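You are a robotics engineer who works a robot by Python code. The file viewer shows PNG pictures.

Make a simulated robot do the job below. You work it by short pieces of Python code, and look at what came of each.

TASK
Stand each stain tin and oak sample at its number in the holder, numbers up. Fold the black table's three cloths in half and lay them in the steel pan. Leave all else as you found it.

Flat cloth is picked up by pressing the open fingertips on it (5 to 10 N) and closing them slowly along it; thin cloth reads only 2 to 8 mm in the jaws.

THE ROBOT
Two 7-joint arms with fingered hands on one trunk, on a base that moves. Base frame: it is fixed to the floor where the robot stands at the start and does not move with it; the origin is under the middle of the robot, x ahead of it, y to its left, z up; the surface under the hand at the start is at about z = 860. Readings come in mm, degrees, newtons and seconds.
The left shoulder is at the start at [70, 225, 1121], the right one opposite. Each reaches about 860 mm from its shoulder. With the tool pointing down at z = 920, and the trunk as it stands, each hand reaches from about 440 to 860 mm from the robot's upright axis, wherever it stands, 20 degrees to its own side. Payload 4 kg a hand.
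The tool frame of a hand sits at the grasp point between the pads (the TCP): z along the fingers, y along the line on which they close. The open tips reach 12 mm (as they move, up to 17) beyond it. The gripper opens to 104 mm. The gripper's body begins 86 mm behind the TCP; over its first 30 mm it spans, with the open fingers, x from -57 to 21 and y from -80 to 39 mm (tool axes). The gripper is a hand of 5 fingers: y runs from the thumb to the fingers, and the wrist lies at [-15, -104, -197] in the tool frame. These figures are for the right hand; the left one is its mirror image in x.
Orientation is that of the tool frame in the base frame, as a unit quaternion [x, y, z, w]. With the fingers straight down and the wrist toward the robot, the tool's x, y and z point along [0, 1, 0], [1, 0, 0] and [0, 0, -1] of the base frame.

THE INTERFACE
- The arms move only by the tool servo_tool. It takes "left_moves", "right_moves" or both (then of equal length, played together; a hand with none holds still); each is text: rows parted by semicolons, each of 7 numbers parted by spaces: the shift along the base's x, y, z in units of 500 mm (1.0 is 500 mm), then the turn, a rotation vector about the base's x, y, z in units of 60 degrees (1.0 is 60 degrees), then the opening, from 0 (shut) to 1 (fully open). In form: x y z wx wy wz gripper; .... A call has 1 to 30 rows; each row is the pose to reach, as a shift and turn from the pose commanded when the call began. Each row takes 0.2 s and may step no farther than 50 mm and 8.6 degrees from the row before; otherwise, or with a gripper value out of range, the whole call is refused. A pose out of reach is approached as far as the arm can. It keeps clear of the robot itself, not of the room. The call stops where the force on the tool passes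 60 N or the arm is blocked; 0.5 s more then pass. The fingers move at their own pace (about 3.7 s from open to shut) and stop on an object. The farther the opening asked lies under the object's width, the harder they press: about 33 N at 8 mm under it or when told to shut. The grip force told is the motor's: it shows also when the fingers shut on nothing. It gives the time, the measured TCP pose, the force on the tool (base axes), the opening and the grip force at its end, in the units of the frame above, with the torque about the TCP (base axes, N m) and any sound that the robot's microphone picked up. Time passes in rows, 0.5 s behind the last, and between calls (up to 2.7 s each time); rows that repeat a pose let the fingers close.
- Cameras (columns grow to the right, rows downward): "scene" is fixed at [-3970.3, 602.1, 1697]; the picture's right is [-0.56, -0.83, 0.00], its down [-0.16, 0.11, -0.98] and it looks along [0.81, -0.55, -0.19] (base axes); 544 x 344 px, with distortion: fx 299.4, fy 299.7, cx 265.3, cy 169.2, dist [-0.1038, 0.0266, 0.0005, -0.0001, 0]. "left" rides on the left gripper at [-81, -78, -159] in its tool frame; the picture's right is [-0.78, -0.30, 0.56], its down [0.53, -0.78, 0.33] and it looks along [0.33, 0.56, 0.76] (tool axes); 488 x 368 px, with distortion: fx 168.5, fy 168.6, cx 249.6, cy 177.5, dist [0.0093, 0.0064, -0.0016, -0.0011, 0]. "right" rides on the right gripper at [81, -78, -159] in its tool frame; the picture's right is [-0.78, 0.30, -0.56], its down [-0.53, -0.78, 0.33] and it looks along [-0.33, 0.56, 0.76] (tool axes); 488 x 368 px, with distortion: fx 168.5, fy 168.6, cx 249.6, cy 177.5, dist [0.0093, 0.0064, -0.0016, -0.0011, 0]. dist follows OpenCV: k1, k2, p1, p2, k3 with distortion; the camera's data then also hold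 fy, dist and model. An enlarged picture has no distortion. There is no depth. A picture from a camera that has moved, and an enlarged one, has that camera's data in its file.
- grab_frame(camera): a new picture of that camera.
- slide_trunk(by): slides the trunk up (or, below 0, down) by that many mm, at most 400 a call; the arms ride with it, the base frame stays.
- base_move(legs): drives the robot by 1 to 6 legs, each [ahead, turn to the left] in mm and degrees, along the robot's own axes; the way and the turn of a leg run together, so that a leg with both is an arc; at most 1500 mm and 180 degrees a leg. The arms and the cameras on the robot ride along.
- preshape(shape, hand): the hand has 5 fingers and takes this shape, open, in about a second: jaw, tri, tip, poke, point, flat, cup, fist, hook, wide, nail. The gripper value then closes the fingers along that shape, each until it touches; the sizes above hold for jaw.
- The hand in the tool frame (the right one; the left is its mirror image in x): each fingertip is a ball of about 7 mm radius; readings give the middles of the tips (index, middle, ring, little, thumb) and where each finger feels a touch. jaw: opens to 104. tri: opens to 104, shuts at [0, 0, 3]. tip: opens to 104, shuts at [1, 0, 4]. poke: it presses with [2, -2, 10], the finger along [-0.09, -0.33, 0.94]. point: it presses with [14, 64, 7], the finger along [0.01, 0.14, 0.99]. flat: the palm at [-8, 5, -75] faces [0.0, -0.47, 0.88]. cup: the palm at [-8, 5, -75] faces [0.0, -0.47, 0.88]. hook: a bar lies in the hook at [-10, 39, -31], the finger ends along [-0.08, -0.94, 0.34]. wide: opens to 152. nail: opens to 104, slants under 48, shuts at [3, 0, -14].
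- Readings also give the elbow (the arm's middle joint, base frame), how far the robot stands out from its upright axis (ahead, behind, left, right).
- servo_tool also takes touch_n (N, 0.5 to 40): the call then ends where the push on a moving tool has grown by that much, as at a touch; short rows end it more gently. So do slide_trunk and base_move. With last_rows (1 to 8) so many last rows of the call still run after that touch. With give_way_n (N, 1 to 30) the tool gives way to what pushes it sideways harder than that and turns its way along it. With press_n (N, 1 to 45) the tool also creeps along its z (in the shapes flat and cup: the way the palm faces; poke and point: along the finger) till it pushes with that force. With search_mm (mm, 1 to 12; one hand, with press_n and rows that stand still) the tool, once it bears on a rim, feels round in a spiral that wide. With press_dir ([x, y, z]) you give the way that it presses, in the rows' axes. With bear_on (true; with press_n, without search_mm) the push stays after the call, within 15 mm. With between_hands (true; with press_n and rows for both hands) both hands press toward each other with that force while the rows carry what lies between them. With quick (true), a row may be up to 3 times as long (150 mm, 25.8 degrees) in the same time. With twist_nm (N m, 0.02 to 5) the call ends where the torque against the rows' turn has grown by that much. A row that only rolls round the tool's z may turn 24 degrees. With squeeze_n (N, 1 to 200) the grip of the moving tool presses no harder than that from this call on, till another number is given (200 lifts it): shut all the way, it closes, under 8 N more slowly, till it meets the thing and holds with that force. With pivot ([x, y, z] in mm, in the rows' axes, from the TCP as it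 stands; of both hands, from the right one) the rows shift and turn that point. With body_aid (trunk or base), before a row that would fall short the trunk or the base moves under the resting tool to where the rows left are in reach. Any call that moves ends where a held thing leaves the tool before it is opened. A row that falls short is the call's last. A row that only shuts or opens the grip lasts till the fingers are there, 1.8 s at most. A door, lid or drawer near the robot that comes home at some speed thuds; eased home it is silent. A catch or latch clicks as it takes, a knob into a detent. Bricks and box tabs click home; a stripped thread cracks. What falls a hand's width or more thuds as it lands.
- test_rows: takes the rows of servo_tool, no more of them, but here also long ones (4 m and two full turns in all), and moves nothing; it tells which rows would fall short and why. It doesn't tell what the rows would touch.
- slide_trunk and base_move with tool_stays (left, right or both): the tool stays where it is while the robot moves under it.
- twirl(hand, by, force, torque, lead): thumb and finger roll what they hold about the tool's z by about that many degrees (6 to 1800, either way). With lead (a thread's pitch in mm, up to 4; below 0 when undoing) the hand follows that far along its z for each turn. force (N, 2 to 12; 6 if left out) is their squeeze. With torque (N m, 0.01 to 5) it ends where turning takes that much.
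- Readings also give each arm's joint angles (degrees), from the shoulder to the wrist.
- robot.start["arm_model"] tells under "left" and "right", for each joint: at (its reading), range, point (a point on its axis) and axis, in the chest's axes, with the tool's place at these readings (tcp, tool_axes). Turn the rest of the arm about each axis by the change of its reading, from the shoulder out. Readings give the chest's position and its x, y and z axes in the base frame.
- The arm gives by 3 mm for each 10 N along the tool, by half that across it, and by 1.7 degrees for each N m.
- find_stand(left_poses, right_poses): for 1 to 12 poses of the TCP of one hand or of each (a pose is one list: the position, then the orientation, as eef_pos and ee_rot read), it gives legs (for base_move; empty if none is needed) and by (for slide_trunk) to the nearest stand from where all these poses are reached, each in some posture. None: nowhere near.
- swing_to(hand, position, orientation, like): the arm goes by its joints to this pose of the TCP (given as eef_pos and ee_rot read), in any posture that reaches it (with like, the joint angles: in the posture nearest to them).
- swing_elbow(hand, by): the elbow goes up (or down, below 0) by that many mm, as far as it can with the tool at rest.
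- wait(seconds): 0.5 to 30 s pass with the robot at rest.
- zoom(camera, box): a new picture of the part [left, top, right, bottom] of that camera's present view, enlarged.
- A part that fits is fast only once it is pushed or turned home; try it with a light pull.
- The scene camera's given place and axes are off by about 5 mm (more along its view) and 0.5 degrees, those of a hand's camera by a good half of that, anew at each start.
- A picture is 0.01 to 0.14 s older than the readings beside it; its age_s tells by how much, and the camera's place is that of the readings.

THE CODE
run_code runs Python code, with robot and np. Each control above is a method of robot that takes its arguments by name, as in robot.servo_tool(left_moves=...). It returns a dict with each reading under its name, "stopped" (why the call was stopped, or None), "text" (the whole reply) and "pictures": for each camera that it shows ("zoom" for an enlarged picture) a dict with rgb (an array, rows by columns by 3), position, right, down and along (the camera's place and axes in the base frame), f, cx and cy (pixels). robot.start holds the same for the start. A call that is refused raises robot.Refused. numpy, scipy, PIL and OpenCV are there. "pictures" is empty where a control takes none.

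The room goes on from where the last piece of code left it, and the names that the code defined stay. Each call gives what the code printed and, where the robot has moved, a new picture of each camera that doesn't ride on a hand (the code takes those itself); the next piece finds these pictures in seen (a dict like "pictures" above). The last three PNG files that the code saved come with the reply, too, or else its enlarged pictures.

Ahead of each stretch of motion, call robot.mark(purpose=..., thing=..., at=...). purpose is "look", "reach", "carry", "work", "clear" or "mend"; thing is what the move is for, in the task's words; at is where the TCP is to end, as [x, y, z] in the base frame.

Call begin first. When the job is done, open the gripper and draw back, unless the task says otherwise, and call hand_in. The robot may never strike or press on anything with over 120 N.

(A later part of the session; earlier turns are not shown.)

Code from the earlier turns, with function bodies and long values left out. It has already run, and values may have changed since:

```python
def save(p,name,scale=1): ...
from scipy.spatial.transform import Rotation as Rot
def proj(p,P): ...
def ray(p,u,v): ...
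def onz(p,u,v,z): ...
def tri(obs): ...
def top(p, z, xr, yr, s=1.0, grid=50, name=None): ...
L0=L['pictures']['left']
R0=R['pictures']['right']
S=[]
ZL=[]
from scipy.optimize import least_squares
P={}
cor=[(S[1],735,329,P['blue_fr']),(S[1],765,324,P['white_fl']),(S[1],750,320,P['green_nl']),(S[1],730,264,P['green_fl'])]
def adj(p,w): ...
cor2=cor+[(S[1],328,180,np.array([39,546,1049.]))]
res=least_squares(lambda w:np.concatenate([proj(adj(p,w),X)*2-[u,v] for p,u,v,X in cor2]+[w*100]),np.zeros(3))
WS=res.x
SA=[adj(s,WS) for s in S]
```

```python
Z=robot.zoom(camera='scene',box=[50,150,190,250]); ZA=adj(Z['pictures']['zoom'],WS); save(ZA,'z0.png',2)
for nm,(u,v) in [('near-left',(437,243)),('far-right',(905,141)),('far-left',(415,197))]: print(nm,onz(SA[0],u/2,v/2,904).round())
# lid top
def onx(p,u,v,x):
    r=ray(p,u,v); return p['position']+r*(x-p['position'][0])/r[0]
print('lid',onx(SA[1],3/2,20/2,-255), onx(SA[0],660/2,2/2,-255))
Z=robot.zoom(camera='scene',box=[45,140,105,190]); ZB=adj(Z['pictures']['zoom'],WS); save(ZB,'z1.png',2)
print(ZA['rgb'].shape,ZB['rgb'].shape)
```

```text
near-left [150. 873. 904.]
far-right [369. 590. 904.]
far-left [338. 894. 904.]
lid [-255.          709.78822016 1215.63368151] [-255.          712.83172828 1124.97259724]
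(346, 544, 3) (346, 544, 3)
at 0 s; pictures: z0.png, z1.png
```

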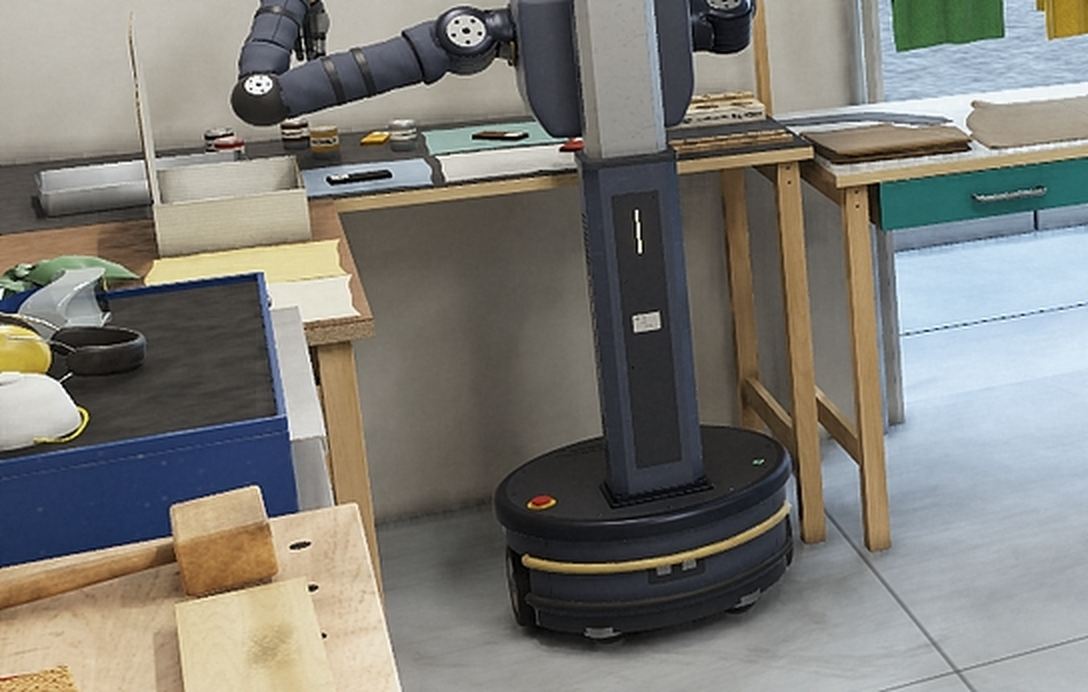

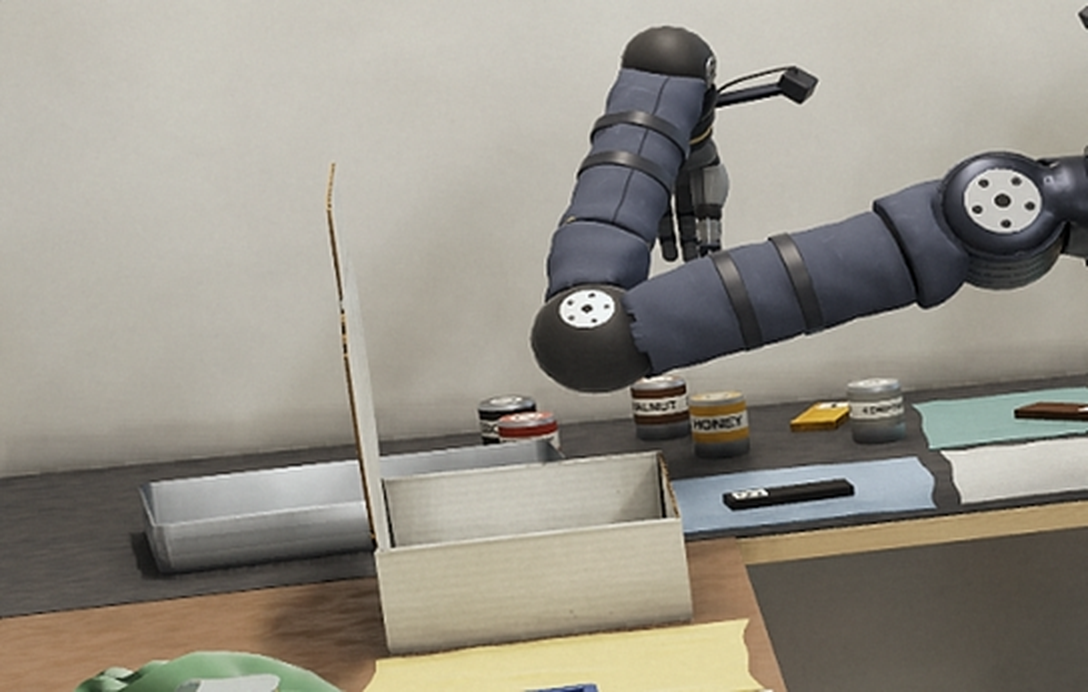

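```python
for u,v in [(332,163)]: print('lid top',[onx(ZB,u/2,v/2,x).round() for x in (-255,-100,30)])
for u,v in [(815,541),(878,549),(610,640),(375,525)]: print('floor',onz(ZA,u/2,v/2,0).round())
print('brown corner',onz(ZA,373/2,318/2,860).round())
AM=robot.start['arm_model']
def rotm(a,t):
    K=np.array([[0,-a[2],a[1]],[a[2],0,-a[0]],[-a[1],a[0],0]]);return np.eye(3)+np.sin(t)*K+(1-np.cos(t))*K@K
class Arm:
    def __init__(s,h):
        m=AM[h];s.h=h;s.at=np.array(m['at']);s.rg=np.array(m['range']);s.pt=np.array(m['point']);s.ax=np.array(m['axis']);s.ax/=np.linalg.norm(s.ax,axis=1)[:,None]
        s.tcp=np.array(m['tcp']);s.R0=Rot.from_matrix(np.array(m['tool_axes']).T).as_matrix()
    def fk(s,q):
        Rm=np.eye(3);t=np.zeros(3);ps=[];axs=[]
        for i in range(7):
            ps.append(Rm@s.pt[i]+t);axs.append(Rm@s.ax[i])
            Ri=rotm(s.ax[i],np.radians(q[i]-s.at[i]));t=Rm@(s.pt[i]-Ri@s.pt[i])+t;Rm=Rm@Ri
        return Rm@s.tcp+t,Rm@s.R0,np.array(ps),np.array(axs)
    def ik(s,p,Rd,q0,it=60,k0=0.1,marg=2):
        q=np.array(q0,float);mid=s.rg.mean(1);hw=(s.rg[:,1]-s.rg[:,0])/2
        for n in range(it):
            x,Rm,ps,axs=s.fk(q)
            e=np.r_[(p-x)/300,Rot.from_matrix(Rd@Rm.T).as_rotvec()]
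            J=np.r_[np.cross(axs,x-ps).T/300,axs.T]
            Jp=J.T@np.linalg.inv(J@J.T+1e-3*np.eye(6))
            u=(q-mid)/hw
            dq=Jp@e+((np.eye(7)-Jp@J)@(-k0*u**5*3) if n<it-5 else 0)
            m=np.abs(dq).max()
            if m>0.3:dq*=0.3/m
            q=np.clip(q+np.degrees(dq),s.rg[:,0]+marg,s.rg[:,1]-marg)
        x,Rm,ps,axs=s.fk(q)
        return q,np.linalg.norm(p-x)+300*np.linalg.norm(Rot.from_matrix(Rd@Rm.T).as_rotvec()),ps
    def margin(s,q): return np.minimum(q-s.rg[:,0],s.rg[:,1]-q).min()
ARM={h:Arm(h) for h in ('left','right')}
def Rz(d): return Rot.from_euler('z',d,degrees=True).as_matrix()
def Rx(d): return Rot.from_euler('x',d,degrees=True).as_matrix()
def Ry(d): return Rot.from_euler('y',d,degrees=True).as_matrix()
RD=np.array([[0,1,0],[1,0,0],[0,0,-1.]]).T
def down(hd): return Rz(hd)@RD
def ikw(h,base,p,Rd,q0=None,**k):
    bx,by,bh,bz=base;B=Rz(bh);o=np.array([bx,by,bz])
    q,e,ps=ARM[h].ik(B.T@(np.array(p,float)-o),B.T@Rd,ARM[h].at if q0 is None else q0,**k)
    return q,e,ps@B.T+o
np.set_printoptions(suppress=True,precision=1,linewidth=170)
def sgn(h): return 1 if h=='right' else -1   # index side along tool x
def samp_pick(h,phi,tilt):
    hd=phi-90*sgn(h)
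    return down(hd)@Ry(-sgn(h)*tilt)
def samp_place(h,tilt):
    # sample axis (toward label end) -> +Z, label normal -> -X
    M=Ry(-90)
    return M@samp_pick(h,0,tilt)
for h in ('left','right'): print(h,samp_pick(h,0,30),samp_place(h,30),sep='\n')
```

```text
lid top [array([-255.,  705., 1251.]), array([-100.,  709., 1232.]), array([  30.,  713., 1217.])]
floor [  84. -326.    0.]
floor [ -32. -424.    0.]
floor [-170.  115.    0.]
floor [697. 436.   0.]
brown corner [-820.  461.  860.]
left
[[-0.9  0.  -0.5]
 [ 0.   1.   0. ]
 [ 0.5  0.  -0.9]]
[[-0.5  0.   0.9]
 [ 0.   1.   0. ]
 [-0.9  0.  -0.5]]
right
[[ 0.9  0.  -0.5]
 [ 0.  -1.  -0. ]
 [-0.5  0.  -0.9]]
[[ 0.5  0.   0.9]
 [ 0.  -1.  -0. ]
 [ 0.9  0.  -0.5]]
at 0 s; pictures: none, as the robot has not moved
```

```python
top(L0,870,(140,660),(60,500),2.2,grid=20,name='a.png')
top(R0,870,(200,660),(-100,420),2.2,grid=20,name='b.png')
SAMP={1:(np.array([558,355.]),-17),2:(np.array([262,32.]),-25),3:(np.array([448,150.]),-131),4:(np.array([572,-29.]),51),5:(np.array([180,410.]),97)}
HY={i:-35.5-70.2*(i-1) for i in range(1,6)}
rng=np.random.default_rng(0)
def best(h,base,p,Rd,n=6):
    out=[]
    for k in range(n):
        a=ARM[h];q0=a.at if k==0 else rng.uniform(a.rg[:,0]*.6,a.rg[:,1]*.6)
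        q,e,ps=ikw(h,base,p,Rd,q0,it=40)
        if e<2: out.append((a.margin(q),q,ps[3]))
    return max(out,key=lambda t:t[0]) if out else None
import time;t=time.time()
for base in [(-200,0,0,1121),(-200,0,-20,1121),(-200,0,15,1121)]:
    print('base',base)
    for i,(c,phi) in SAMP.items():
        for h in ('left','right'):
            d=np.array([np.cos(np.radians(phi)),np.sin(np.radians(phi))])
            a=best(h,base,[*(c+30*d),868],samp_pick(h,phi,25));b=best(h,base,[478,HY[i],950],samp_place(h,25))
            f=lambda a: 'none' if a is None else f'{a[0]:.0f} {a[1].round()} {a[2].round()}'
            print(i,h,f(a),'|',f(b))
print(time.time()-t)
```

```text
base (-200, 0, 0, 1121)
1 left none | 8 [  97.  -15. -122.   63.   50.  -99. -164.] [ 183.  121. 1148.]
1 right none | 18 [ 102.   -5. -126.   77. -129.   97.   22.] [ 193. -180. 1176.]
2 left none | none
2 right none | 19 [ 104.    5. -128.   88. -133.   95.   24.] [ 193. -241. 1191.]
3 left 45 [ 69.  36. -74.  99.  40. -67.  16.] [ 133.  402. 1028.] | none
3 right 10 [ 84. -13. -92.  17. -47.  78.  56.] [ 185. -132. 1086.] | 18 [ 105.   17. -129.   95. -139.   93.   23.] [ 183. -306. 1192.]
4 left none | none
4 right none | 19 [ 29.  -4. -11. 100. -48. -77. 114.] [  45. -201.  842.]
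5 left 19 [-47. 126.   5.  84. -30.  90. -13.] [  24.  492. 1239.] | none
5 right none | 24 [ 28.   1.  -3. 102. -41. -72. 108.] [  41. -228.  838.]
base (-200, 0, -20, 1121)
1 left none | 11 [ 34. -12. -20.  88. -69. -96. 131.] [ 99.  48. 866.]
1 right none | none
2 left none | 10 [ 101.   -1. -128.   73.   60. -105. -154.] [ 241.   55. 1173.]
2 right none | 5 [  96.  -18. -119.   64. -139.   87.   10.] [ 118. -227. 1143.]
3 left 27 [ 32.  54. -30. 117.  33. -79.   9.] [145. 393. 960.] | none
3 right none | 14 [  99.   -9. -122.   73. -141.   84.   12.] [ 114. -283. 1160.]
4 left none | none
4 right none | 20 [ 100.    1. -124.   78. -144.   79.   12.] [ 100. -335. 1168.]
5 left 28 [  1. 119. -54.  92. -32.  85. -21.] [  54.  463. 1267.] | none
5 right none | 21 [ 43.  -2. -33.  80. -33. -73. 126.] [  21. -293.  893.]
base (-200, 0, 15, 1121)
1 left none | none
1 right none | 13 [ 107.   13. -132.   94. -126.  102.   32.] [ 245. -177. 1204.]
2 left none | none
2 right 7 [  98.   13. -118.   68.  -52.  108.   -9.] [ 253. -171. 1156.] | 18 [ 26.  -5. -12. 103. -61. -88. 120.] [  74. -123.  836.]
3 left 35 [ 67.  12. -69.  83.  38. -67.   2.] [ 89. 361. 998.] | none
3 right 45 [ 79.  22. -80.  59. -62.  68.  75.] [ 250. -222. 1063.] | 23 [ 23.  -0.  -5. 110. -54. -84. 115.] [  67. -158.  825.]
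4 left none | none
4 right none | 30 [ 20.   7.   2. 113. -44. -81. 112.] [  63. -206.  820.]
5 left 6 [  94.   49. -110.   70.  -53.  109.    4.] [ -29.  524. 1131.] | none
5 right none | none
3.484700918197632
at 0 s; pictures: a.png, b.png
```

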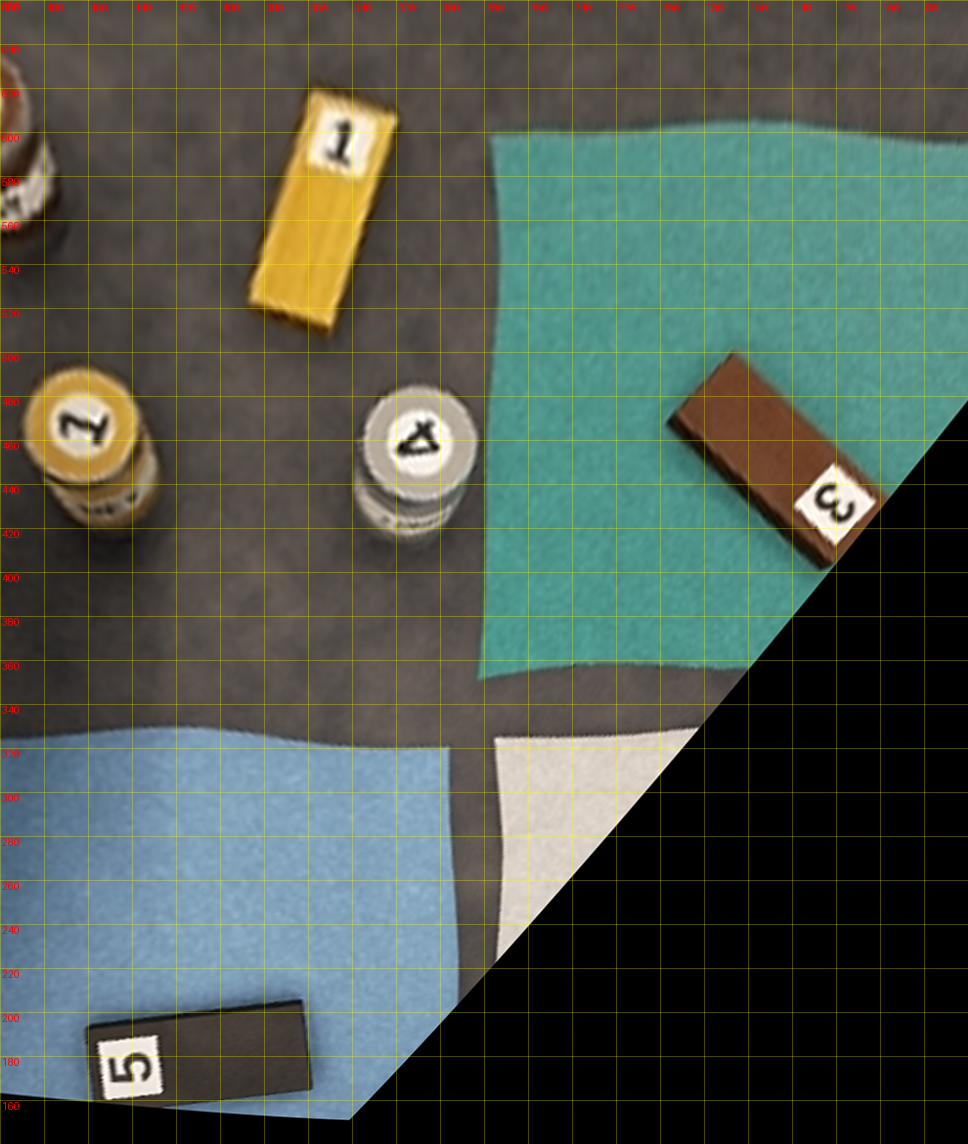

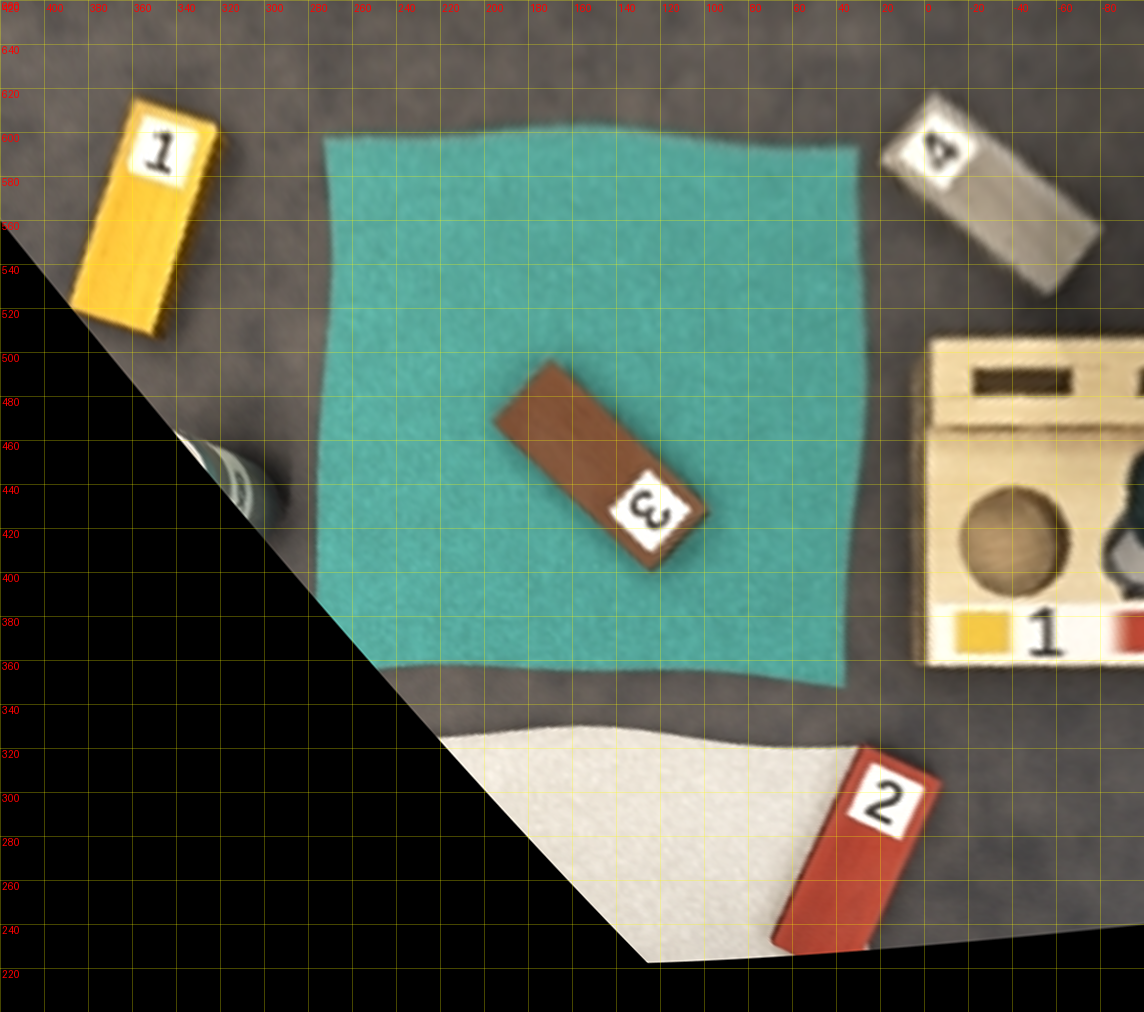

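```python
for h in ARM:
    x,Rm,ps,axs=ARM[h].fk(np.zeros(7)); print(h,x,'\n',Rm.round(3).tolist(),'\n',ps.tolist(),'\n',axs.round(2).tolist())
r=robot.test_rows(right_moves='0.2 0 -0.3 0 0 0 1'); print(r)
r=robot.test_rows(right_moves='0.2 0 -0.3 0 0 0 1; 0 -0.5 -0.3 0 -1.4 0 1'); print(r)
print(robot.find_stand(left_poses=[[590,345,868]+list(Rot.from_matrix(samp_pick('left',-17,5)).as_quat()),[478,-36,950]+list(Rot.from_matrix(samp_place('left',5)).as_quat())]))
```

```text
left [  34.7  209.9 -860.2] 
 [[-0.0, 0.799, -0.602], [1.0, 0.0, 0.0], [0.0, -0.602, -0.799]] 
 [[69.9, 154.8, 0.1], [69.90661355704458, 224.7999996678806, 0.10166059713325382], [69.84643814972755, 224.82280409016806, -98.89801545727954], [89.91585593756321, 224.8161064533797, -329.91309813544353], [69.98208302780586, 224.78841063668588, -429.1217869208719], [70.0077924664055, 224.88196897707286, -639.8969766037701], [69.98756699412559, 224.89910360977296, -694.8771484599459]] 
 [[0.0, -1.0, -0.0], [1.0, 0.0, 0.0], [-0.0, -0.0, 1.0], [-0.0, -1.0, -0.0], [-0.0, -0.0, 1.0], [-0.0, -1.0, -0.0], [-0.0, -0.0, 1.0]]
right [  34.8 -209.9 -860.3] 
 [[0.0, 0.799, -0.602], [1.0, 0.0, 0.0], [0.0, -0.602, -0.799]] 
 [[69.9, -155.2, 0.0], [69.91234862479004, -225.1999958807358, -0.0205963208553257], [69.9937650666981, -225.21275372151104, -99.03500541670604], [90.04421139757918, -225.15796916607687, -329.9904916052461], [70.01438885742692, -225.06487990200287, -429.13446541807514], [70.05846525473687, -225.02059068386325, -640.0097036413819], [70.1292041559108, -225.00992027350742, -694.929780864108]] 
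 [[0.0, -1.0, -0.0], [-1.0, 0.0, -0.0], [0.0, 0.0, -1.0], [0.0, -1.0, -0.0], [0.0, 0.0, -1.0], [-0.0, -1.0, -0.0], [0.0, 0.0, -1.0]]
{'stopped': None, 'text': 'every row is in reach\nright fingertips at the last pose, as now bent (base frame): [[599.0, 15.0, 950.0], [600.0, -2.0, 949.0], [600.0, -19.0, 953.0], [598.0, -34.0, 972.0], [482.0, 9.0, 952.0]]', 'every row is in reach': '', 'right fingertips at the last pose, as now bent (base frame)': [[599.0, 15.0, 950.0], [600.0, -2.0, 949.0], [600.0, -19.0, 953.0], [598.0, -34.0, 972.0], [482.0, 9.0, 952.0]], 'pictures': {}}
{'stopped': None, 'text': 'right hand would fall short: row 2 (row 2: joint 3, 5 at its end (1 is at the shoulder); short by 140.0 mm and 43.0 degrees; another posture of the arm reaches the last pose; with body_aid the robot looks for a place from which the rows are in reach)\nright fingertips at the last pose, as now bent (base frame): [[450.0, -235.0, 1011.0], [451.0, -252.0, 1012.0], [447.0, -269.0, 1012.0], [428.0, -284.0, 1012.0], [436.0, -241.0, 895.0]]', 'right hand would fall short': 'row 2 (row 2: joint 3, 5 at its end (1 is at the shoulder); short by 140.0 mm and 43.0 degrees; another posture of the arm reaches the last pose; with body_aid the robot looks for a place from which the rows are in reach)', 'right fingertips at the last pose, as now bent (base frame)': [[450.0, -235.0, 1011.0], [451.0, -252.0, 1012.0], [447.0, -269.0, 1012.0], [428.0, -284.0, 1012.0], [436.0, -241.0, 895.0]], 'pictures': {}}
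{'stopped': None, 'text': 'legs: [[0.0, -15.0]]\nby: 100.0', 'legs': [[0.0, -15.0]], 'by': 100.0, 'pictures': {}}
at 0 s; pictures: scene
```

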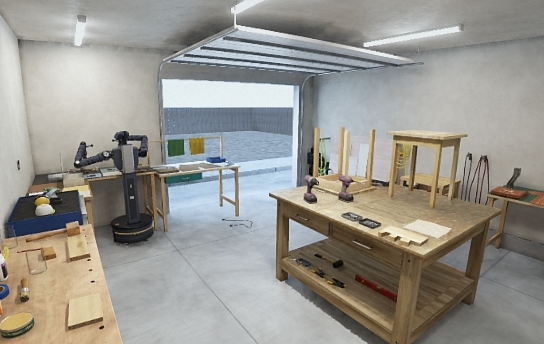

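```python
RG=ARM['left'].rg
R0T=np.array([[0,0.799,-0.602],[1,0,0],[0,-0.602,-0.799]]);R0T=Rot.from_matrix(R0T).as_matrix()
def wrist(h,p,Rd): return np.asarray(p,float)+Rd@np.array([-15*sgn(h),-104.4,-197.2])
def campos(h,p,Rd): return np.asarray(p,float)+Rd@np.array([81*sgn(h),-78,-159])
PSI=np.radians(np.arange(0,360,4.))
def wrap(a): return (a+180)%360-180
def aik(h,base,p,Rd):
    """all solutions: q (n,7), elbow (n,3) world, margin"""
    bx,by,bh,bz=base;B=Rz(bh);o=np.array([bx,by,bz]);s=-sgn(h)
    Sx=np.array([70,225*s,0.]);W=B.T@(wrist(h,p,Rd)-o)-Sx;Rt=B.T@Rd
    d=np.linalg.norm(W);a=np.hypot(20,330);b=np.hypot(20,310)
    if d>a+b-0.3 or d<150: return np.zeros((0,7)),np.zeros((0,3)),np.zeros(0)
    q4=np.pi-np.arccos((a*a+b*b-d*d)/(2*a*b))+np.arctan2(20,330)+np.arctan2(20,310)
    R4=rotm([0,-1,0],q4);w0=np.array([20,0,-330.])+R4@np.array([-20,0,-310.])
    u=W/d;Ra=Rot.align_vectors([u],[w0/d])[0].as_matrix()
    Ru=Rot.from_rotvec(PSI[:,None]*u).as_matrix()@Ra
    E=Ru@np.array([20,0,-330.])
    e=Rot.from_matrix(Ru).as_euler('YXZ',degrees=True)
    q123=np.stack([-e[:,0],s*e[:,1],s*e[:,2]],1)
    q123b=np.stack([wrap(q123[:,0]+180),wrap(180-q123[:,1]),wrap(q123[:,2]+180)],1)
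    Rw=np.transpose(Ru@R4,(0,2,1))@Rt@R0T.T
    e=Rot.from_matrix(Rw).as_euler('ZYZ',degrees=True)
    q567=np.stack([s*e[:,0],-e[:,1],s*e[:,2]],1)
    q567b=np.stack([wrap(q567[:,0]+180),-q567[:,1],wrap(q567[:,2]+180)],1)
    Q=np.concatenate([np.c_[A,np.full(len(A),np.degrees(q4)),C] for A in (q123,q123b) for C in (q567,q567b)])
    E=(np.tile(E,(4,1))+Sx)@B.T+o
    m=np.minimum(Q-RG[:,0],RG[:,1]-Q).min(1)
    k=m>0
    return Q[k],E[k],m[k]
import warnings;warnings.filterwarnings('ignore')
for h in ARM:
    Q,E,m=aik(h,(0,0,0,1121),robot.start[h+'_eef_pos'],RD);i=np.abs(Q-ARM[h].at).sum(1).argmin();print(Q[i],E[i])
def boxd(P,lo,hi): return np.linalg.norm(np.maximum(np.maximum(np.array(lo)-P,P-np.array(hi)),0),axis=-1)
def clear(h,base,p,Rd,E):
    """clearance of arm links from room and trunk (mm) per solution"""
    bx,by,bh,bz=base;B=Rz(bh);o=np.array([bx,by,bz]);s=-sgn(h)
    Sx=B@np.array([70,225*s,0.])+o;W=wrist(h,p,Rd)
    t=np.linspace(0,1,9)[None,:,None]
    U=Sx+(E[:,None]-Sx)*t;F=E[:,None]+(W-E[:,None])*t
    Pn=np.concatenate([U,F],1)
    c=np.minimum.reduce([boxd(Pn,[30,-366,0],[700,1050,865]),boxd(Pn,[-820,460,0],[30,1050,865]),boxd(Pn,[-260,505,0],[30,715,947]),boxd(Pn,[-260,700,0],[30,725,1250]),697-Pn[...,0],1060-Pn[...,1],boxd(Pn,[-100,-2000,0],[560,-385,865]),boxd(Pn,[490,-440,0],[570,-385,1300])]).min(1)-50
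    Pl=(np.concatenate([U[:,4:],F],1)-o)@B
    c2=np.minimum(boxd(Pl,[-130,-130,-190],[110,130,70]),boxd(Pl,[-140,-70,-1000],[0,70,300])).min(1)-50
    return np.minimum(c,c2)
def sol(h,base,p,Rd,cmin=25):
    Q,E,m=aik(h,base,p,Rd)
    if not len(Q): return None
    c=clear(h,base,p,Rd,E);k=c>cmin
    if not k.any(): return None
    Q,E,m,c=Q[k],E[k],m[k],c[k];i=m.argmax()
    return m[i],Q[i],E[i],c[i]
def dirv(a): return np.array([np.cos(np.radians(a)),np.sin(np.radians(a)),0])
def poses(i,h,tilt):
    c,phi=SAMP[i]
    return (np.r_[c,868]+32*dirv(phi),samp_pick(h,phi,tilt)),([478,HY[i],955],samp_place(h,tilt))
for i in SAMP:
  for h in ARM:
    out=[]
    for bx in (0,-100,-200,-300):
      for bh in (-45,-30,-15,0,15,30,45):
        for bz in (1121,1221,1321):
            a,b=poses(i,h,8 if i==1 else 15)
            A=sol(h,(bx,0,bh,bz),*a)
            if A is None: continue
            Bb=sol(h,(bx,0,bh,bz),*b)
            if Bb is None: continue
            out.append((round(min(A[0],Bb[0])),bx,bh,bz))
    print(i,h,len(out),sorted(out)[::-1][:12])
```

```text
[-33.7  73.5  75.2 125.8  87.8 -96.2  19.9] [  32.6  546.9 1055.7]
[118.5  19.3 -84.4 112.6 -96.4  95.6 -87.4] [ 348.6 -315.3 1274.4]
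1 left 17 [(26, -200, -45, 1321), (22, -100, -45, 1321), (21, -100, -30, 1321), (17, -100, -15, 1321), (15, 0, -45, 1321), (12, 0, -30, 1321), (9, -100, 0, 1221), (9, -200, -30, 1221), (6, 0, -15, 1321), (5, -100, -15, 1121), (3, 0, -30, 1121), (3, -200, -30, 1121)]
1 right 0 []
2 left 29 [(25, -300, -45, 1321), (24, -200, -45, 1321), (20, -200, -30, 1321), (20, -300, -30, 1221), (18, -100, -45, 1321), (18, -200, -30, 1221), (18, -300, -45, 1221), (15, -300, -30, 1121), (13, -200, -15, 1221), (11, -100, -30, 1321), (11, -200, -15, 1121), (10, -300, -15, 1121)]
2 right 41 [(30, -100, 45, 1321), (30, -100, 30, 1321), (30, -200, 45, 1321), (28, 0, 30, 1321), (27, 0, 15, 1321), (26, -100, 15, 1321), (26, -200, 30, 1321), (25, -300, 45, 1321), (24, 0, 45, 1321), (22, -200, 15, 1321), (20, -300, 30, 1321), (19, 0, 0, 1321)]
3 left 19 [(25, -300, -45, 1221), (23, -300, -45, 1321), (21, -200, -45, 1321), (18, -300, -30, 1121), (15, -200, -30, 1321), (14, -200, -45, 1221), (13, -200, -30, 1221), (11, -100, -45, 1321), (11, -300, -45, 1121), (8, -200, -30, 1121), (5, -100, -30, 1321), (5, -200, -15, 1121)]
3 right 33 [(41, -200, 30, 1321), (40, -200, 45, 1321), (36, -100, 15, 1321), (34, -100, 30, 1321), (31, 0, 15, 1321), (29, 0, 0, 1321), (28, -100, 45, 1321), (27, -300, 45, 1121), (26, -200, 15, 1221), (25, 0, 30, 1321), (25, -200, 45, 1221), (25, -300, 45, 1221)]
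4 left 0 []
4 right 21 [(36, -200, 45, 1321), (32, -100, 30, 1321), (28, -100, 45, 1321), (27, 0, 15, 1321), (25, -200, 45, 1221), (23, -100, 15, 1221), (22, 0, 30, 1321), (22, -200, 30, 1221), (18, -200, 30, 1121), (17, 0, 0, 1221), (15, 0, 45, 1321), (15, -100, 30, 1221)]
5 left 6 [(13, -200, -45, 1221), (10, -200, -45, 1121), (4, -100, -45, 1221), (3, -100, -45, 1121), (1, 0, -45, 1121), (0, 0, -45, 1321)]
5 right 7 [(17, -300, 45, 1121), (13, -300, 45, 1221), (11, -200, 45, 1121), (9, -200, 45, 1221), (1, -100, 45, 1121), (0, -100, 45, 1221), (0, -200, 45, 1321)]
at 0 s; pictures: none, as the robot has not moved
```

```python
from scipy.spatial.transform import Slerp
def interp(wps,step=40,astep=8):
    out=[wps[0]]
    for (p0,Ra),(p1,Rb) in zip(wps[:-1],wps[1:]):
        p0=np.array(p0,float);p1=np.array(p1,float);rv=Rot.from_matrix(Rb@Ra.T).as_rotvec()
        n=int(max(1,np.ceil(np.linalg.norm(p1-p0)/step),np.ceil(np.degrees(np.linalg.norm(rv))/astep)))
        for k in range(1,n+1): out.append((p0+(p1-p0)*k/n,Rot.from_rotvec(rv*k/n).as_matrix()@Ra))
    return out
def dp(h,base,path,q0=None,cmin=20,jump=28):
    prev=None;hist=[]
    for k,(p,Rd) in enumerate(path):
        b=base[k] if isinstance(base,list) else base
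        Q,E,m=aik(h,b,p,Rd)
        if len(Q):
            c=clear(h,b,p,Rd,E);kk=c>cmin;Q,E,m=Q[kk],E[kk],m[kk]
        if not len(Q): return -1,k,None
        if prev is None:
            v=m.copy() if q0 is None else np.where(np.abs(Q-q0).max(1)<jump,m,-1);arg=None
        else:
            D=np.abs(Q[:,None]-prev[0][None]).max(2);M=np.where(D<jump,prev[1][None]-D*1e-3,-1);arg=M.argmax(1);v=np.minimum(M.max(1),m)
        if v.max()<=0: return -1,k,None
        prev=(Q,v);hist.append((Q,E,arg))
    i=v.argmax();tr=[]
    for Q,E,arg in hist[::-1]:
        tr.append(np.r_[Q[i],E[i]])
        if arg is not None:i=arg[i]
    return v.max(),len(path),np.array(tr[::-1])
up=lambda a,d:(np.array(a[0],float)+[0,0,d],a[1])
def spath(i,h,tilt=7):
    a,b=poses(i,h,tilt);return interp([a,up(a,110),up(b,60),b])
t=time.time()
for bx,bh,bz in [(-100,15,1321),(-100,30,1321),(-150,20,1321),(-150,30,1321),(-150,30,1271),(-200,30,1271),(-200,45,1271),(-150,45,1271),(-100,20,1371)]:
    print((bx,bh,bz),[(i,round(dp('right',(bx,0,bh,bz),spath(i,'right'))[0])) for i in (2,3,4,5)])
for bx,bh,bz in [(-100,-15,1321),(-100,-30,1321),(-150,-30,1321),(-150,-30,1271),(-150,-45,1321),(-100,-20,1371)]:
    print((bx,bh,bz),[(i,round(dp('left',(bx,0,bh,bz),spath(i,'left'))[0])) for i in (1,2,3,5)])
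print(time.time()-t)
for i in (2,3,4):
    r=dp('right',(-100,0,20,1321),spath(i,'right'));print(i,r[0]);
    if r[2] is not None: print(r[2][::3].round())
r=dp('left',(-100,0,-25,1321),spath(1,'left'));print(r[0],r[2][::3].round())
```

```text
(-100, 15, 1321) [(2, -1), (3, -1), (4, 14), (5, -1)]
(-100, 30, 1321) [(2, -1), (3, -1), (4, 18), (5, -1)]
(-150, 20, 1321) [(2, 0), (3, 1), (4, 18), (5, -1)]
(-150, 30, 1321) [(2, -1), (3, -1), (4, 22), (5, -1)]
(-150, 30, 1271) [(2, -1), (3, -1), (4, 19), (5, -1)]
(-200, 30, 1271) [(2, 1), (3, 3), (4, 23), (5, -1)]
(-200, 45, 1271) [(2, -1), (3, 5), (4, 19), (5, -1)]
(-150, 45, 1271) [(2, -1), (3, -1), (4, 16), (5, -1)]
(-100, 20, 1371) [(2, -1), (3, -1), (4, 18), (5, -1)]
(-100, -15, 1321) [(1, 17), (2, 3), (3, -1), (5, -1)]
(-100, -30, 1321) [(1, 20), (2, -1), (3, -1), (5, -1)]
(-150, -30, 1321) [(1, 23), (2, 3), (3, -1), (5, -1)]
(-150, -30, 1271) [(1, 21), (2, 2), (3, -1), (5, -1)]
(-150, -45, 1321) [(1, 24), (2, 1), (3, 9), (5, -1)]
(-100, -20, 1371) [(1, 19), (2, 2), (3, -1), (5, -1)]
1.470259189605713
2 -1
3 -1
4 16.78116855863694
[[  40.   -5.   -8.   50.  145.   83. -112.  245.  -82. 1082.]
 [  43.   -4.   -8.   66.  146.   98. -122.  257.  -80. 1093.]
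 [  25.    1.   -8.   94.  145.   93. -109.  192. -139. 1030.]
 [  10.   12.  -11.  110.  144.   86.  -84.  135. -221. 1005.]
 [  -4.   14.   -8.  116.  133.   74.  -57.   65. -262. 1000.]
 [ -14.    6.    2.  115.  114.   59.  -30.   -3. -239.  998.]
 [ -14.   -6.   12.  103.   93.   44.   -6.  -26. -179.  998.]]
19.683705292105373 [[  34.   11.   41.   61.  131.   79. -123.  267.  162. 1065.]
 [  43.    6.   47.   75.  121.   86. -139.  293.  122. 1094.]
 [  24.   -0.   29.  101.  136.   91. -116.  197.  119. 1026.]
 [   8.    0.    6.  112.  134.   88.  -81.  121.  150.  997.]
 [   4.    2.  -16.  108.  117.   89.  -44.   99.  162.  993.]
 [  10.   -3.  -32.   89.   98.   95.  -12.  113.  120.  999.]]
at 0 s; pictures: none, as the robot has not moved
```

```python
def spath2(i,h,tilt=7,way=0,bh=0):
    a,b=poses(i,h,tilt);c,phi=SAMP[i]
    hd=wrap(phi-90*sgn(h))+way*360
    a1=up(a,110);b1=up(b,60)
    hd1=-40*sgn(h)*0+0
    wps=[a,a1];n=int(abs(hd-hd1)//45)+1
    mid=(a1[0]+b1[0])/2
    for k in range(1,n+1):
        f=k/n;wps.append((a1[0]+(mid-a1[0])*f,down(hd+(hd1-hd)*f)@Ry(-sgn(h)*tilt)))
    wps+=[b1,b]
    return interp(wps)
t=time.time()
for i in (2,3,5):
  for h in ('right','left'):
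    out=[]
    for bx in (-100,-200,-300):
      for bh in ((0,15,30,45) if h=='right' else (-10,-25,-40)):
        for bz in (1221,1321,1401):
            base=(bx,0,bh,bz);a,b=poses(i,h,7)
            if sol(h,base,*a) is None or sol(h,base,*b) is None: continue
            for nm,pa in [('d',spath(i,h)),('v',spath2(i,h))]:
                v=dp(h,base,pa)[0]
                if v>0: out.append((round(v),bx,bh,bz,nm))
    print(i,h,sorted(out)[::-1][:14])
print(time.time()-t)
```

```text
2 right [(9, -200, 0, 1221, 'v'), (9, -200, 0, 1221, 'd'), (9, -300, 45, 1401, 'd'), (9, -300, 15, 1221, 'd'), (8, -200, 15, 1321, 'd'), (8, -300, 30, 1401, 'd'), (8, -300, 30, 1321, 'd'), (8, -300, 15, 1221, 'v'), (7, -200, 30, 1401, 'd'), (7, -200, 15, 1401, 'd'), (7, -200, 15, 1221, 'd'), (7, -300, 30, 1221, 'd'), (6, -200, 15, 1221, 'v'), (6, -300, 45, 1321, 'd')]
2 left [(15, -300, -25, 1221, 'v'), (15, -300, -25, 1221, 'd'), (14, -300, -40, 1321, 'd'), (10, -300, -40, 1221, 'v'), (10, -300, -40, 1221, 'd'), (9, -200, -25, 1321, 'd'), (8, -200, -25, 1321, 'v'), (8, -200, -40, 1401, 'd'), (8, -300, -40, 1321, 'v'), (6, -200, -25, 1221, 'v'), (6, -200, -25, 1221, 'd'), (5, -200, -40, 1401, 'v'), (4, -200, -10, 1221, 'v'), (4, -200, -10, 1221, 'd')]
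3 right [(16, -300, 45, 1221, 'v'), (16, -300, 45, 1221, 'd'), (10, -200, 45, 1401, 'v'), (10, -200, 45, 1401, 'd'), (8, -200, 45, 1321, 'v'), (8, -200, 45, 1221, 'v'), (6, -200, 45, 1321, 'd'), (5, -200, 45, 1221, 'd'), (5, -200, 30, 1221, 'v'), (4, -100, 15, 1221, 'v'), (4, -100, 0, 1221, 'v'), (4, -200, 30, 1321, 'd'), (2, -100, 0, 1221, 'd'), (1, -100, 15, 1401, 'd')]
3 left [(8, -200, -25, 1221, 'v'), (7, -100, -40, 1321, 'd'), (6, -200, -40, 1321, 'v'), (3, -200, -40, 1221, 'v'), (3, -200, -40, 1221, 'd'), (2, -100, -25, 1321, 'v'), (1, -100, -25, 1221, 'v'), (0, -100, -40, 1321, 'v')]
5 right [(14, -300, 45, 1221, 'v'), (13, -300, 45, 1321, 'v'), (13, -300, 45, 1321, 'd'), (7, -300, 45, 1221, 'd'), (6, -200, 45, 1321, 'v'), (6, -200, 45, 1321, 'd')]
5 left []
5.609917402267456
at 0 s; pictures: none, as the robot has not moved
```

```python
def sols(h,base,p,Rd,cmin=20,mmin=8):
    Q,E,m=aik(h,base,p,Rd)
    if not len(Q): return Q,E,m
    c=clear(h,base,p,Rd,E);k=(c>cmin)&(m>mmin)
    return Q[k],E[k],m[k]
def pair(h,b1,a,b2,b,mmin=10):
    Q1,E1,m1=sols(h,b1,*a,mmin=mmin);Q2,E2,m2=sols(h,b2,*b,mmin=mmin)
    if not len(Q1) or not len(Q2): return None
    D=np.abs(Q1[:,None]-Q2[None]);C=np.sqrt((D**2*np.array([2,2,1.5,1.5,.7,.7,.5])).sum(2))-2*np.minimum(np.minimum(m1[:,None],m2[None]),25)
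    i,j=np.unravel_index(C.argmin(),C.shape)
    return C[i,j],Q1[i],Q2[j],min(m1[i],m2[j])
for i in (1,2,3,4,5):
  for h in ('right','left'):
    out=[]
    for bx in (-100,-150,-200,-250,-300):
      for bh in ((0,15,30,45) if h=='right' else (-10,-25,-40)):
        for bz in (1221,1271,1321,1401):
            base=(bx,0,bh,bz);a,b=poses(i,h,7)
            r=pair(h,base,up(a,40),base,up(b,20))
            if r: out.append((round(r[0]),base,r[1].round().tolist(),r[2].round().tolist(),round(r[3])))
    print(i,h,len(out))
    for o in sorted(out)[:7]: print('   ',o)
```

```text
1 right 0
1 left 22
    (81, (-150, 0, -25, 1271), [43.0, 22.0, 24.0, 55.0, 143.0, 90.0, -121.0], [16.0, -2.0, -29.0, 83.0, 102.0, 92.0, -12.0], 21)
    (82, (-150, 0, -25, 1321), [42.0, 21.0, 26.0, 47.0, 141.0, 83.0, -117.0], [17.0, -1.0, -31.0, 74.0, 104.0, 93.0, -3.0], 22)
    (83, (-200, 0, -40, 1271), [41.0, 35.0, 45.0, 47.0, 137.0, 83.0, -125.0], [11.0, 3.0, -8.0, 89.0, 101.0, 86.0, -15.0], 26)
    (84, (-200, 0, -40, 1321), [39.0, 36.0, 43.0, 37.0, 139.0, 76.0, -118.0], [11.0, 3.0, -8.0, 81.0, 100.0, 84.0, -5.0], 25)
    (85, (-150, 0, -40, 1271), [31.0, 28.0, 50.0, 67.0, 138.0, 89.0, -132.0], [5.0, 1.0, -10.0, 97.0, 98.0, 89.0, -16.0], 24)
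    (86, (-150, 0, -40, 1321), [28.0, 28.0, 49.0, 60.0, 140.0, 83.0, -126.0], [5.0, 3.0, -13.0, 88.0, 100.0, 90.0, -6.0], 24)
    (86, (-150, 0, -40, 1401), [28.0, 29.0, 49.0, 44.0, 139.0, 72.0, -116.0], [7.0, 2.0, -13.0, 70.0, 98.0, 88.0, 9.0], 25)
2 right 64
    (65, (-250, 0, 15, 1221), [92.0, 8.0, -119.0, 61.0, -68.0, 104.0, -4.0], [90.0, 19.0, -136.0, 82.0, -152.0, 101.0, 45.0], 11)
    (71, (-300, 0, 45, 1401), [43.0, -11.0, 61.0, 62.0, 108.0, 104.0, -66.0], [15.0, 1.0, 39.0, 62.0, 74.0, 47.0, 12.0], 11)
    (75, (-300, 0, 15, 1221), [92.0, -0.0, -129.0, 41.0, -62.0, 104.0, -18.0], [88.0, 16.0, -136.0, 69.0, -152.0, 93.0, 40.0], 11)
    (82, (-300, 0, 45, 1271), [97.0, -11.0, 134.0, 81.0, -146.0, -69.0, 117.0], [79.0, -10.0, 131.0, 90.0, -88.0, 37.0, 95.0], 12)
    (83, (-300, 0, 45, 1321), [90.0, -9.0, 134.0, 75.0, -143.0, -68.0, 119.0], [72.0, -8.0, 132.0, 81.0, -81.0, 39.0, 91.0], 13)
    (84, (-300, 0, 45, 1221), [104.0, -12.0, 133.0, 85.0, -149.0, -72.0, 116.0], [86.0, -11.0, 130.0, 97.0, -95.0, 35.0, 98.0], 11)
    (105, (-150, 0, 45, 1401), [35.0, 49.0, -69.0, 94.0, 74.0, -103.0, -159.0], [-7.0, 38.0, -32.0, 89.0, -46.0, -104.0, -156.0], 11)
2 left 31
    (66, (-300, 0, -40, 1271), [92.0, 53.0, -123.0, 99.0, -105.0, 95.0, -27.0], [78.0, 20.0, -130.0, 56.0, -144.0, 101.0, 41.0], 14)
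    (66, (-300, 0, -40, 1321), [84.0, 50.0, -121.0, 94.0, -109.0, 91.0, -26.0], [69.0, 15.0, -129.0, 42.0, -146.0, 96.0, 41.0], 18)
    (69, (-300, 0, -40, 1221), [101.0, 54.0, -125.0, 103.0, -101.0, 99.0, -28.0], [87.0, 22.0, -136.0, 65.0, -139.0, 103.0, 42.0], 11)
    (69, (-300, 0, -25, 1221), [98.0, 30.0, -122.0, 89.0, -98.0, 96.0, -34.0], [78.0, -1.0, -127.0, 38.0, -147.0, 95.0, 28.0], 17)
    (69, (-250, 0, -25, 1271), [91.0, 30.0, -122.0, 95.0, -101.0, 95.0, -24.0], [75.0, -2.0, -131.0, 45.0, -145.0, 100.0, 37.0], 15)
    (70, (-250, 0, -25, 1221), [98.0, 31.0, -122.0, 99.0, -96.0, 98.0, -25.0], [84.0, -0.0, -134.0, 56.0, -138.0, 103.0, 38.0], 12)
    (73, (-250, 0, -40, 1321), [86.0, 49.0, -126.0, 103.0, -107.0, 91.0, -17.0], [73.0, 16.0, -133.0, 57.0, -141.0, 104.0, 49.0], 11)
3 right 42
    (81, (-200, 0, 45, 1401), [31.0, 22.0, 8.0, 51.0, 51.0, -95.0, -116.0], [-12.0, 44.0, -24.0, 85.0, -42.0, -94.0, -152.0], 20)
    (83, (-150, 0, 45, 1401), [20.0, 20.0, 8.0, 67.0, 53.0, -97.0, -108.0], [-19.0, 40.0, -20.0, 92.0, -48.0, -97.0, -154.0], 18)
    (88, (-100, 0, 45, 1401), [12.0, 16.0, 10.0, 80.0, 51.0, -99.0, -104.0], [-26.0, 35.0, -18.0, 97.0, -55.0, -99.0, -155.0], 16)
    (91, (-150, 0, 30, 1401), [37.0, 10.0, -11.0, 49.0, 52.0, -91.0, -112.0], [7.0, 40.0, -49.0, 85.0, -44.0, -99.0, -155.0], 16)
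    (94, (-250, 0, 45, 1401), [49.0, 29.0, -23.0, 20.0, 75.0, -84.0, -126.0], [15.0, 57.0, -64.0, 76.0, -17.0, -97.0, -136.0], 18)
    (95, (-100, 0, 30, 1401), [27.0, 7.0, -6.0, 66.0, 47.0, -96.0, -107.0], [-4.0, 36.0, -40.0, 92.0, -53.0, -100.0, -159.0], 13)
    (97, (-250, 0, 45, 1321), [41.0, 30.0, -3.0, 46.0, 61.0, -99.0, -111.0], [-5.0, 60.0, -32.0, 94.0, -26.0, -99.0, -153.0], 16)
3 left 16
    (121, (-300, 0, -40, 1221), [66.0, 0.0, 87.0, 95.0, 151.0, 91.0, 85.0], [45.0, -10.0, 8.0, 45.0, 83.0, 79.0, -5.0], 13)
    (126, (-300, 0, -40, 1271), [66.0, 0.0, 95.0, 91.0, 152.0, 84.0, 80.0], [48.0, -11.0, 17.0, 30.0, 73.0, 77.0, 7.0], 12)
    (132, (-250, 0, -40, 1221), [66.0, -5.0, 90.0, 107.0, 151.0, 95.0, 80.0], [36.0, -10.0, -2.0, 59.0, 89.0, 85.0, -11.0], 13)
    (139, (-250, 0, -40, 1271), [66.0, -5.0, 98.0, 103.0, 153.0, 88.0, 75.0], [37.0, -12.0, 3.0, 49.0, 84.0, 82.0, -1.0], 11)
    (143, (-200, 0, -40, 1221), [65.0, -9.0, 92.0, 117.0, 152.0, 100.0, 75.0], [29.0, -11.0, -8.0, 69.0, 90.0, 90.0, -14.0], 12)
    (146, (-250, 0, -40, 1321), [68.0, -3.0, 108.0, 97.0, 153.0, 80.0, 67.0], [41.0, -12.0, 8.0, 33.0, 78.0, 82.0, 11.0], 11)
    (149, (-150, 0, -40, 1401), [2.0, -8.0, 57.0, 105.0, 23.0, -76.0, -63.0], [33.0, -8.0, -30.0, 31.0, -68.0, -98.0, -157.0], 15)
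4 right 32
    (74, (-200, 0, 45, 1401), [66.0, 4.0, 110.0, 41.0, -129.0, -39.0, 60.0], [49.0, -6.0, 128.0, 85.0, -89.0, 39.0, 123.0], 17)
    (75, (-150, 0, 45, 1401), [72.0, -5.0, 121.0, 60.0, -134.0, -28.0, 56.0], [49.0, -10.0, 134.0, 92.0, -92.0, 44.0, 129.0], 13)
    (77, (-200, 0, 45, 1321), [83.0, 1.0, 124.0, 58.0, -144.0, -33.0, 55.0], [61.0, -7.0, 131.0, 102.0, -108.0, 42.0, 136.0], 16)
    (80, (-250, 0, 45, 1271), [84.0, 8.0, 120.0, 44.0, 35.0, 43.0, -125.0], [69.0, -3.0, 126.0, 102.0, 62.0, -39.0, -44.0], 20)
    (81, (-250, 0, 45, 1321), [76.0, 11.0, 117.0, 34.0, -142.0, -45.0, 60.0], [62.0, -2.0, 127.0, 94.0, -107.0, 38.0, 129.0], 20)
    (82, (-250, 0, 45, 1221), [93.0, 8.0, 126.0, 50.0, 25.0, 43.0, -126.0], [78.0, -1.0, 127.0, 110.0, 53.0, -42.0, -42.0], 20)
    (82, (-200, 0, 45, 1271), [91.0, 0.0, 127.0, 64.0, 31.0, 32.0, -127.0], [68.0, -7.0, 129.0, 111.0, 62.0, -43.0, -38.0], 16)
4 left 0
5 right 11
    (149, (-300, 0, 45, 1271), [50.0, -13.0, -39.0, 51.0, -15.0, -94.0, 70.0], [-1.0, 13.0, 54.0, 90.0, -55.0, -33.0, 149.0], 10)
    (152, (-300, 0, 45, 1221), [53.0, -12.0, -39.0, 56.0, -13.0, -101.0, 67.0], [-13.0, 24.0, 44.0, 97.0, -44.0, -50.0, 153.0], 11)
    (160, (-300, 0, 45, 1321), [51.0, -12.0, -46.0, 43.0, -10.0, -87.0, 76.0], [4.0, 9.0, 59.0, 81.0, -73.0, -24.0, 161.0], 11)
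    (160, (-250, 0, 45, 1271), [49.0, -13.0, -47.0, 56.0, -10.0, -100.0, 76.0], [-9.0, 8.0, 53.0, 100.0, -53.0, -36.0, 149.0], 10)
    (169, (-250, 0, 45, 1321), [49.0, -12.0, -54.0, 49.0, -5.0, -93.0, 82.0], [-6.0, 5.0, 55.0, 91.0, -67.0, -29.0, 162.0], 10)
    (180, (-200, 0, 45, 1271), [52.0, -12.0, -61.0, 59.0, 2.0, -105.0, 87.0], [-18.0, 3.0, 51.0, 108.0, -53.0, -38.0, 153.0], 10)
    (186, (-200, 0, 45, 1321), [51.0, -13.0, -65.0, 52.0, 3.0, -98.0, 90.0], [-12.0, -1.0, 56.0, 99.0, -66.0, -28.0, 162.0], 10)
5 left 0
at 0 s; pictures: none, as the robot has not moved
```

```python
ST=dict(robot.start)
def upd(r):
    for k,v in r.items():
        if k not in('pictures','text'): ST[k]=v
    return r
def show(h=None):
    for hh in ([h] if h else ['left','right']):
        print(hh,'pos',ST[hh+'_eef_pos'],'F',ST[hh+'_wrist_force'],'gap',ST[hh+'_finger_gap'],'gf',ST[hh+'_finger_force'],'q',ST[hh+'_joint angles'],'elb',ST[hh+'_elbow'])
    print('t',ST['time'],'base',ST['robot x, y, heading'],'chest',ST['chest position'],'stopped',ST['stopped'])
robot.mark(purpose='reach',thing='oak sample 2',at=[290,20,868])
r=upd(robot.preshape(shape='tri',hand='left'));print(r['text'])
L1=robot.grab_frame(camera='left')['pictures']['left'];save(L1,'l.png',2)
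Z=robot.zoom(camera='scene',box=[65,135,105,175]); save(Z['pictures']['zoom'],'z.png',2)
```

```text
time: 0.9
left_eef_pos: [354.2, 446.0, 1063.3]
left_ee_rot: [0.707, 0.707, -0.001, 0.001]
left_wrist_force: [-0.1, 0.0, -0.1]
left_moment: [-0.01, -0.01, 0.0]
left_finger_gap: 102.1
left_finger_force: 0.1
left_shape: tri
left_fingertips: [[-8.5, 57.6, 2.9], [8.9, 58.3, 4.2], [24.7, -7.8, -49.6], [36.3, -8.5, -55.3], [-0.1, -59.1, 1.9]]
left_joint angles: [-28.2, 73.0, 71.0, 125.8, 87.1, -98.0, 19.9]
left_elbow: [39.0, 546.0, 1049.0]
right_eef_pos: [440.8, 9.0, 1103.4]
right_ee_rot: [0.707, 0.707, -0.001, 0.0]
right_wrist_force: [-0.2, 0.2, 0.0]
right_moment: [-0.03, -0.01, 0.02]
right_finger_gap: 103.7
right_finger_force: 0.0
right_shape: jaw
right_fingertips: [[6.4, 57.8, 3.5], [-11.4, 58.6, 4.2], [-28.1, 58.4, 0.5], [-42.5, 57.1, -19.7], [0.3, -58.7, 2.0]]
right_joint angles: [118.1, 19.3, -83.9, 112.5, -96.5, 96.1, -87.6]
right_elbow: [350.0, -315.0, 1273.0]
trunk travel left (down, up): [-616.0, 324.0]
robot x, y, heading: [-0.1, 3.0, -0.1]
stands out: [520.0, 270.0, 610.0, 370.0]
chest position: [0.1, 0.2, 1120.8]
chest axes: [[1.0, 0.0, -0.0001], [0.0, 1.0, -0.0002], [0.0001, 0.0002, 1.0]]
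at 1 s; pictures: scene, l.png, z.png
```

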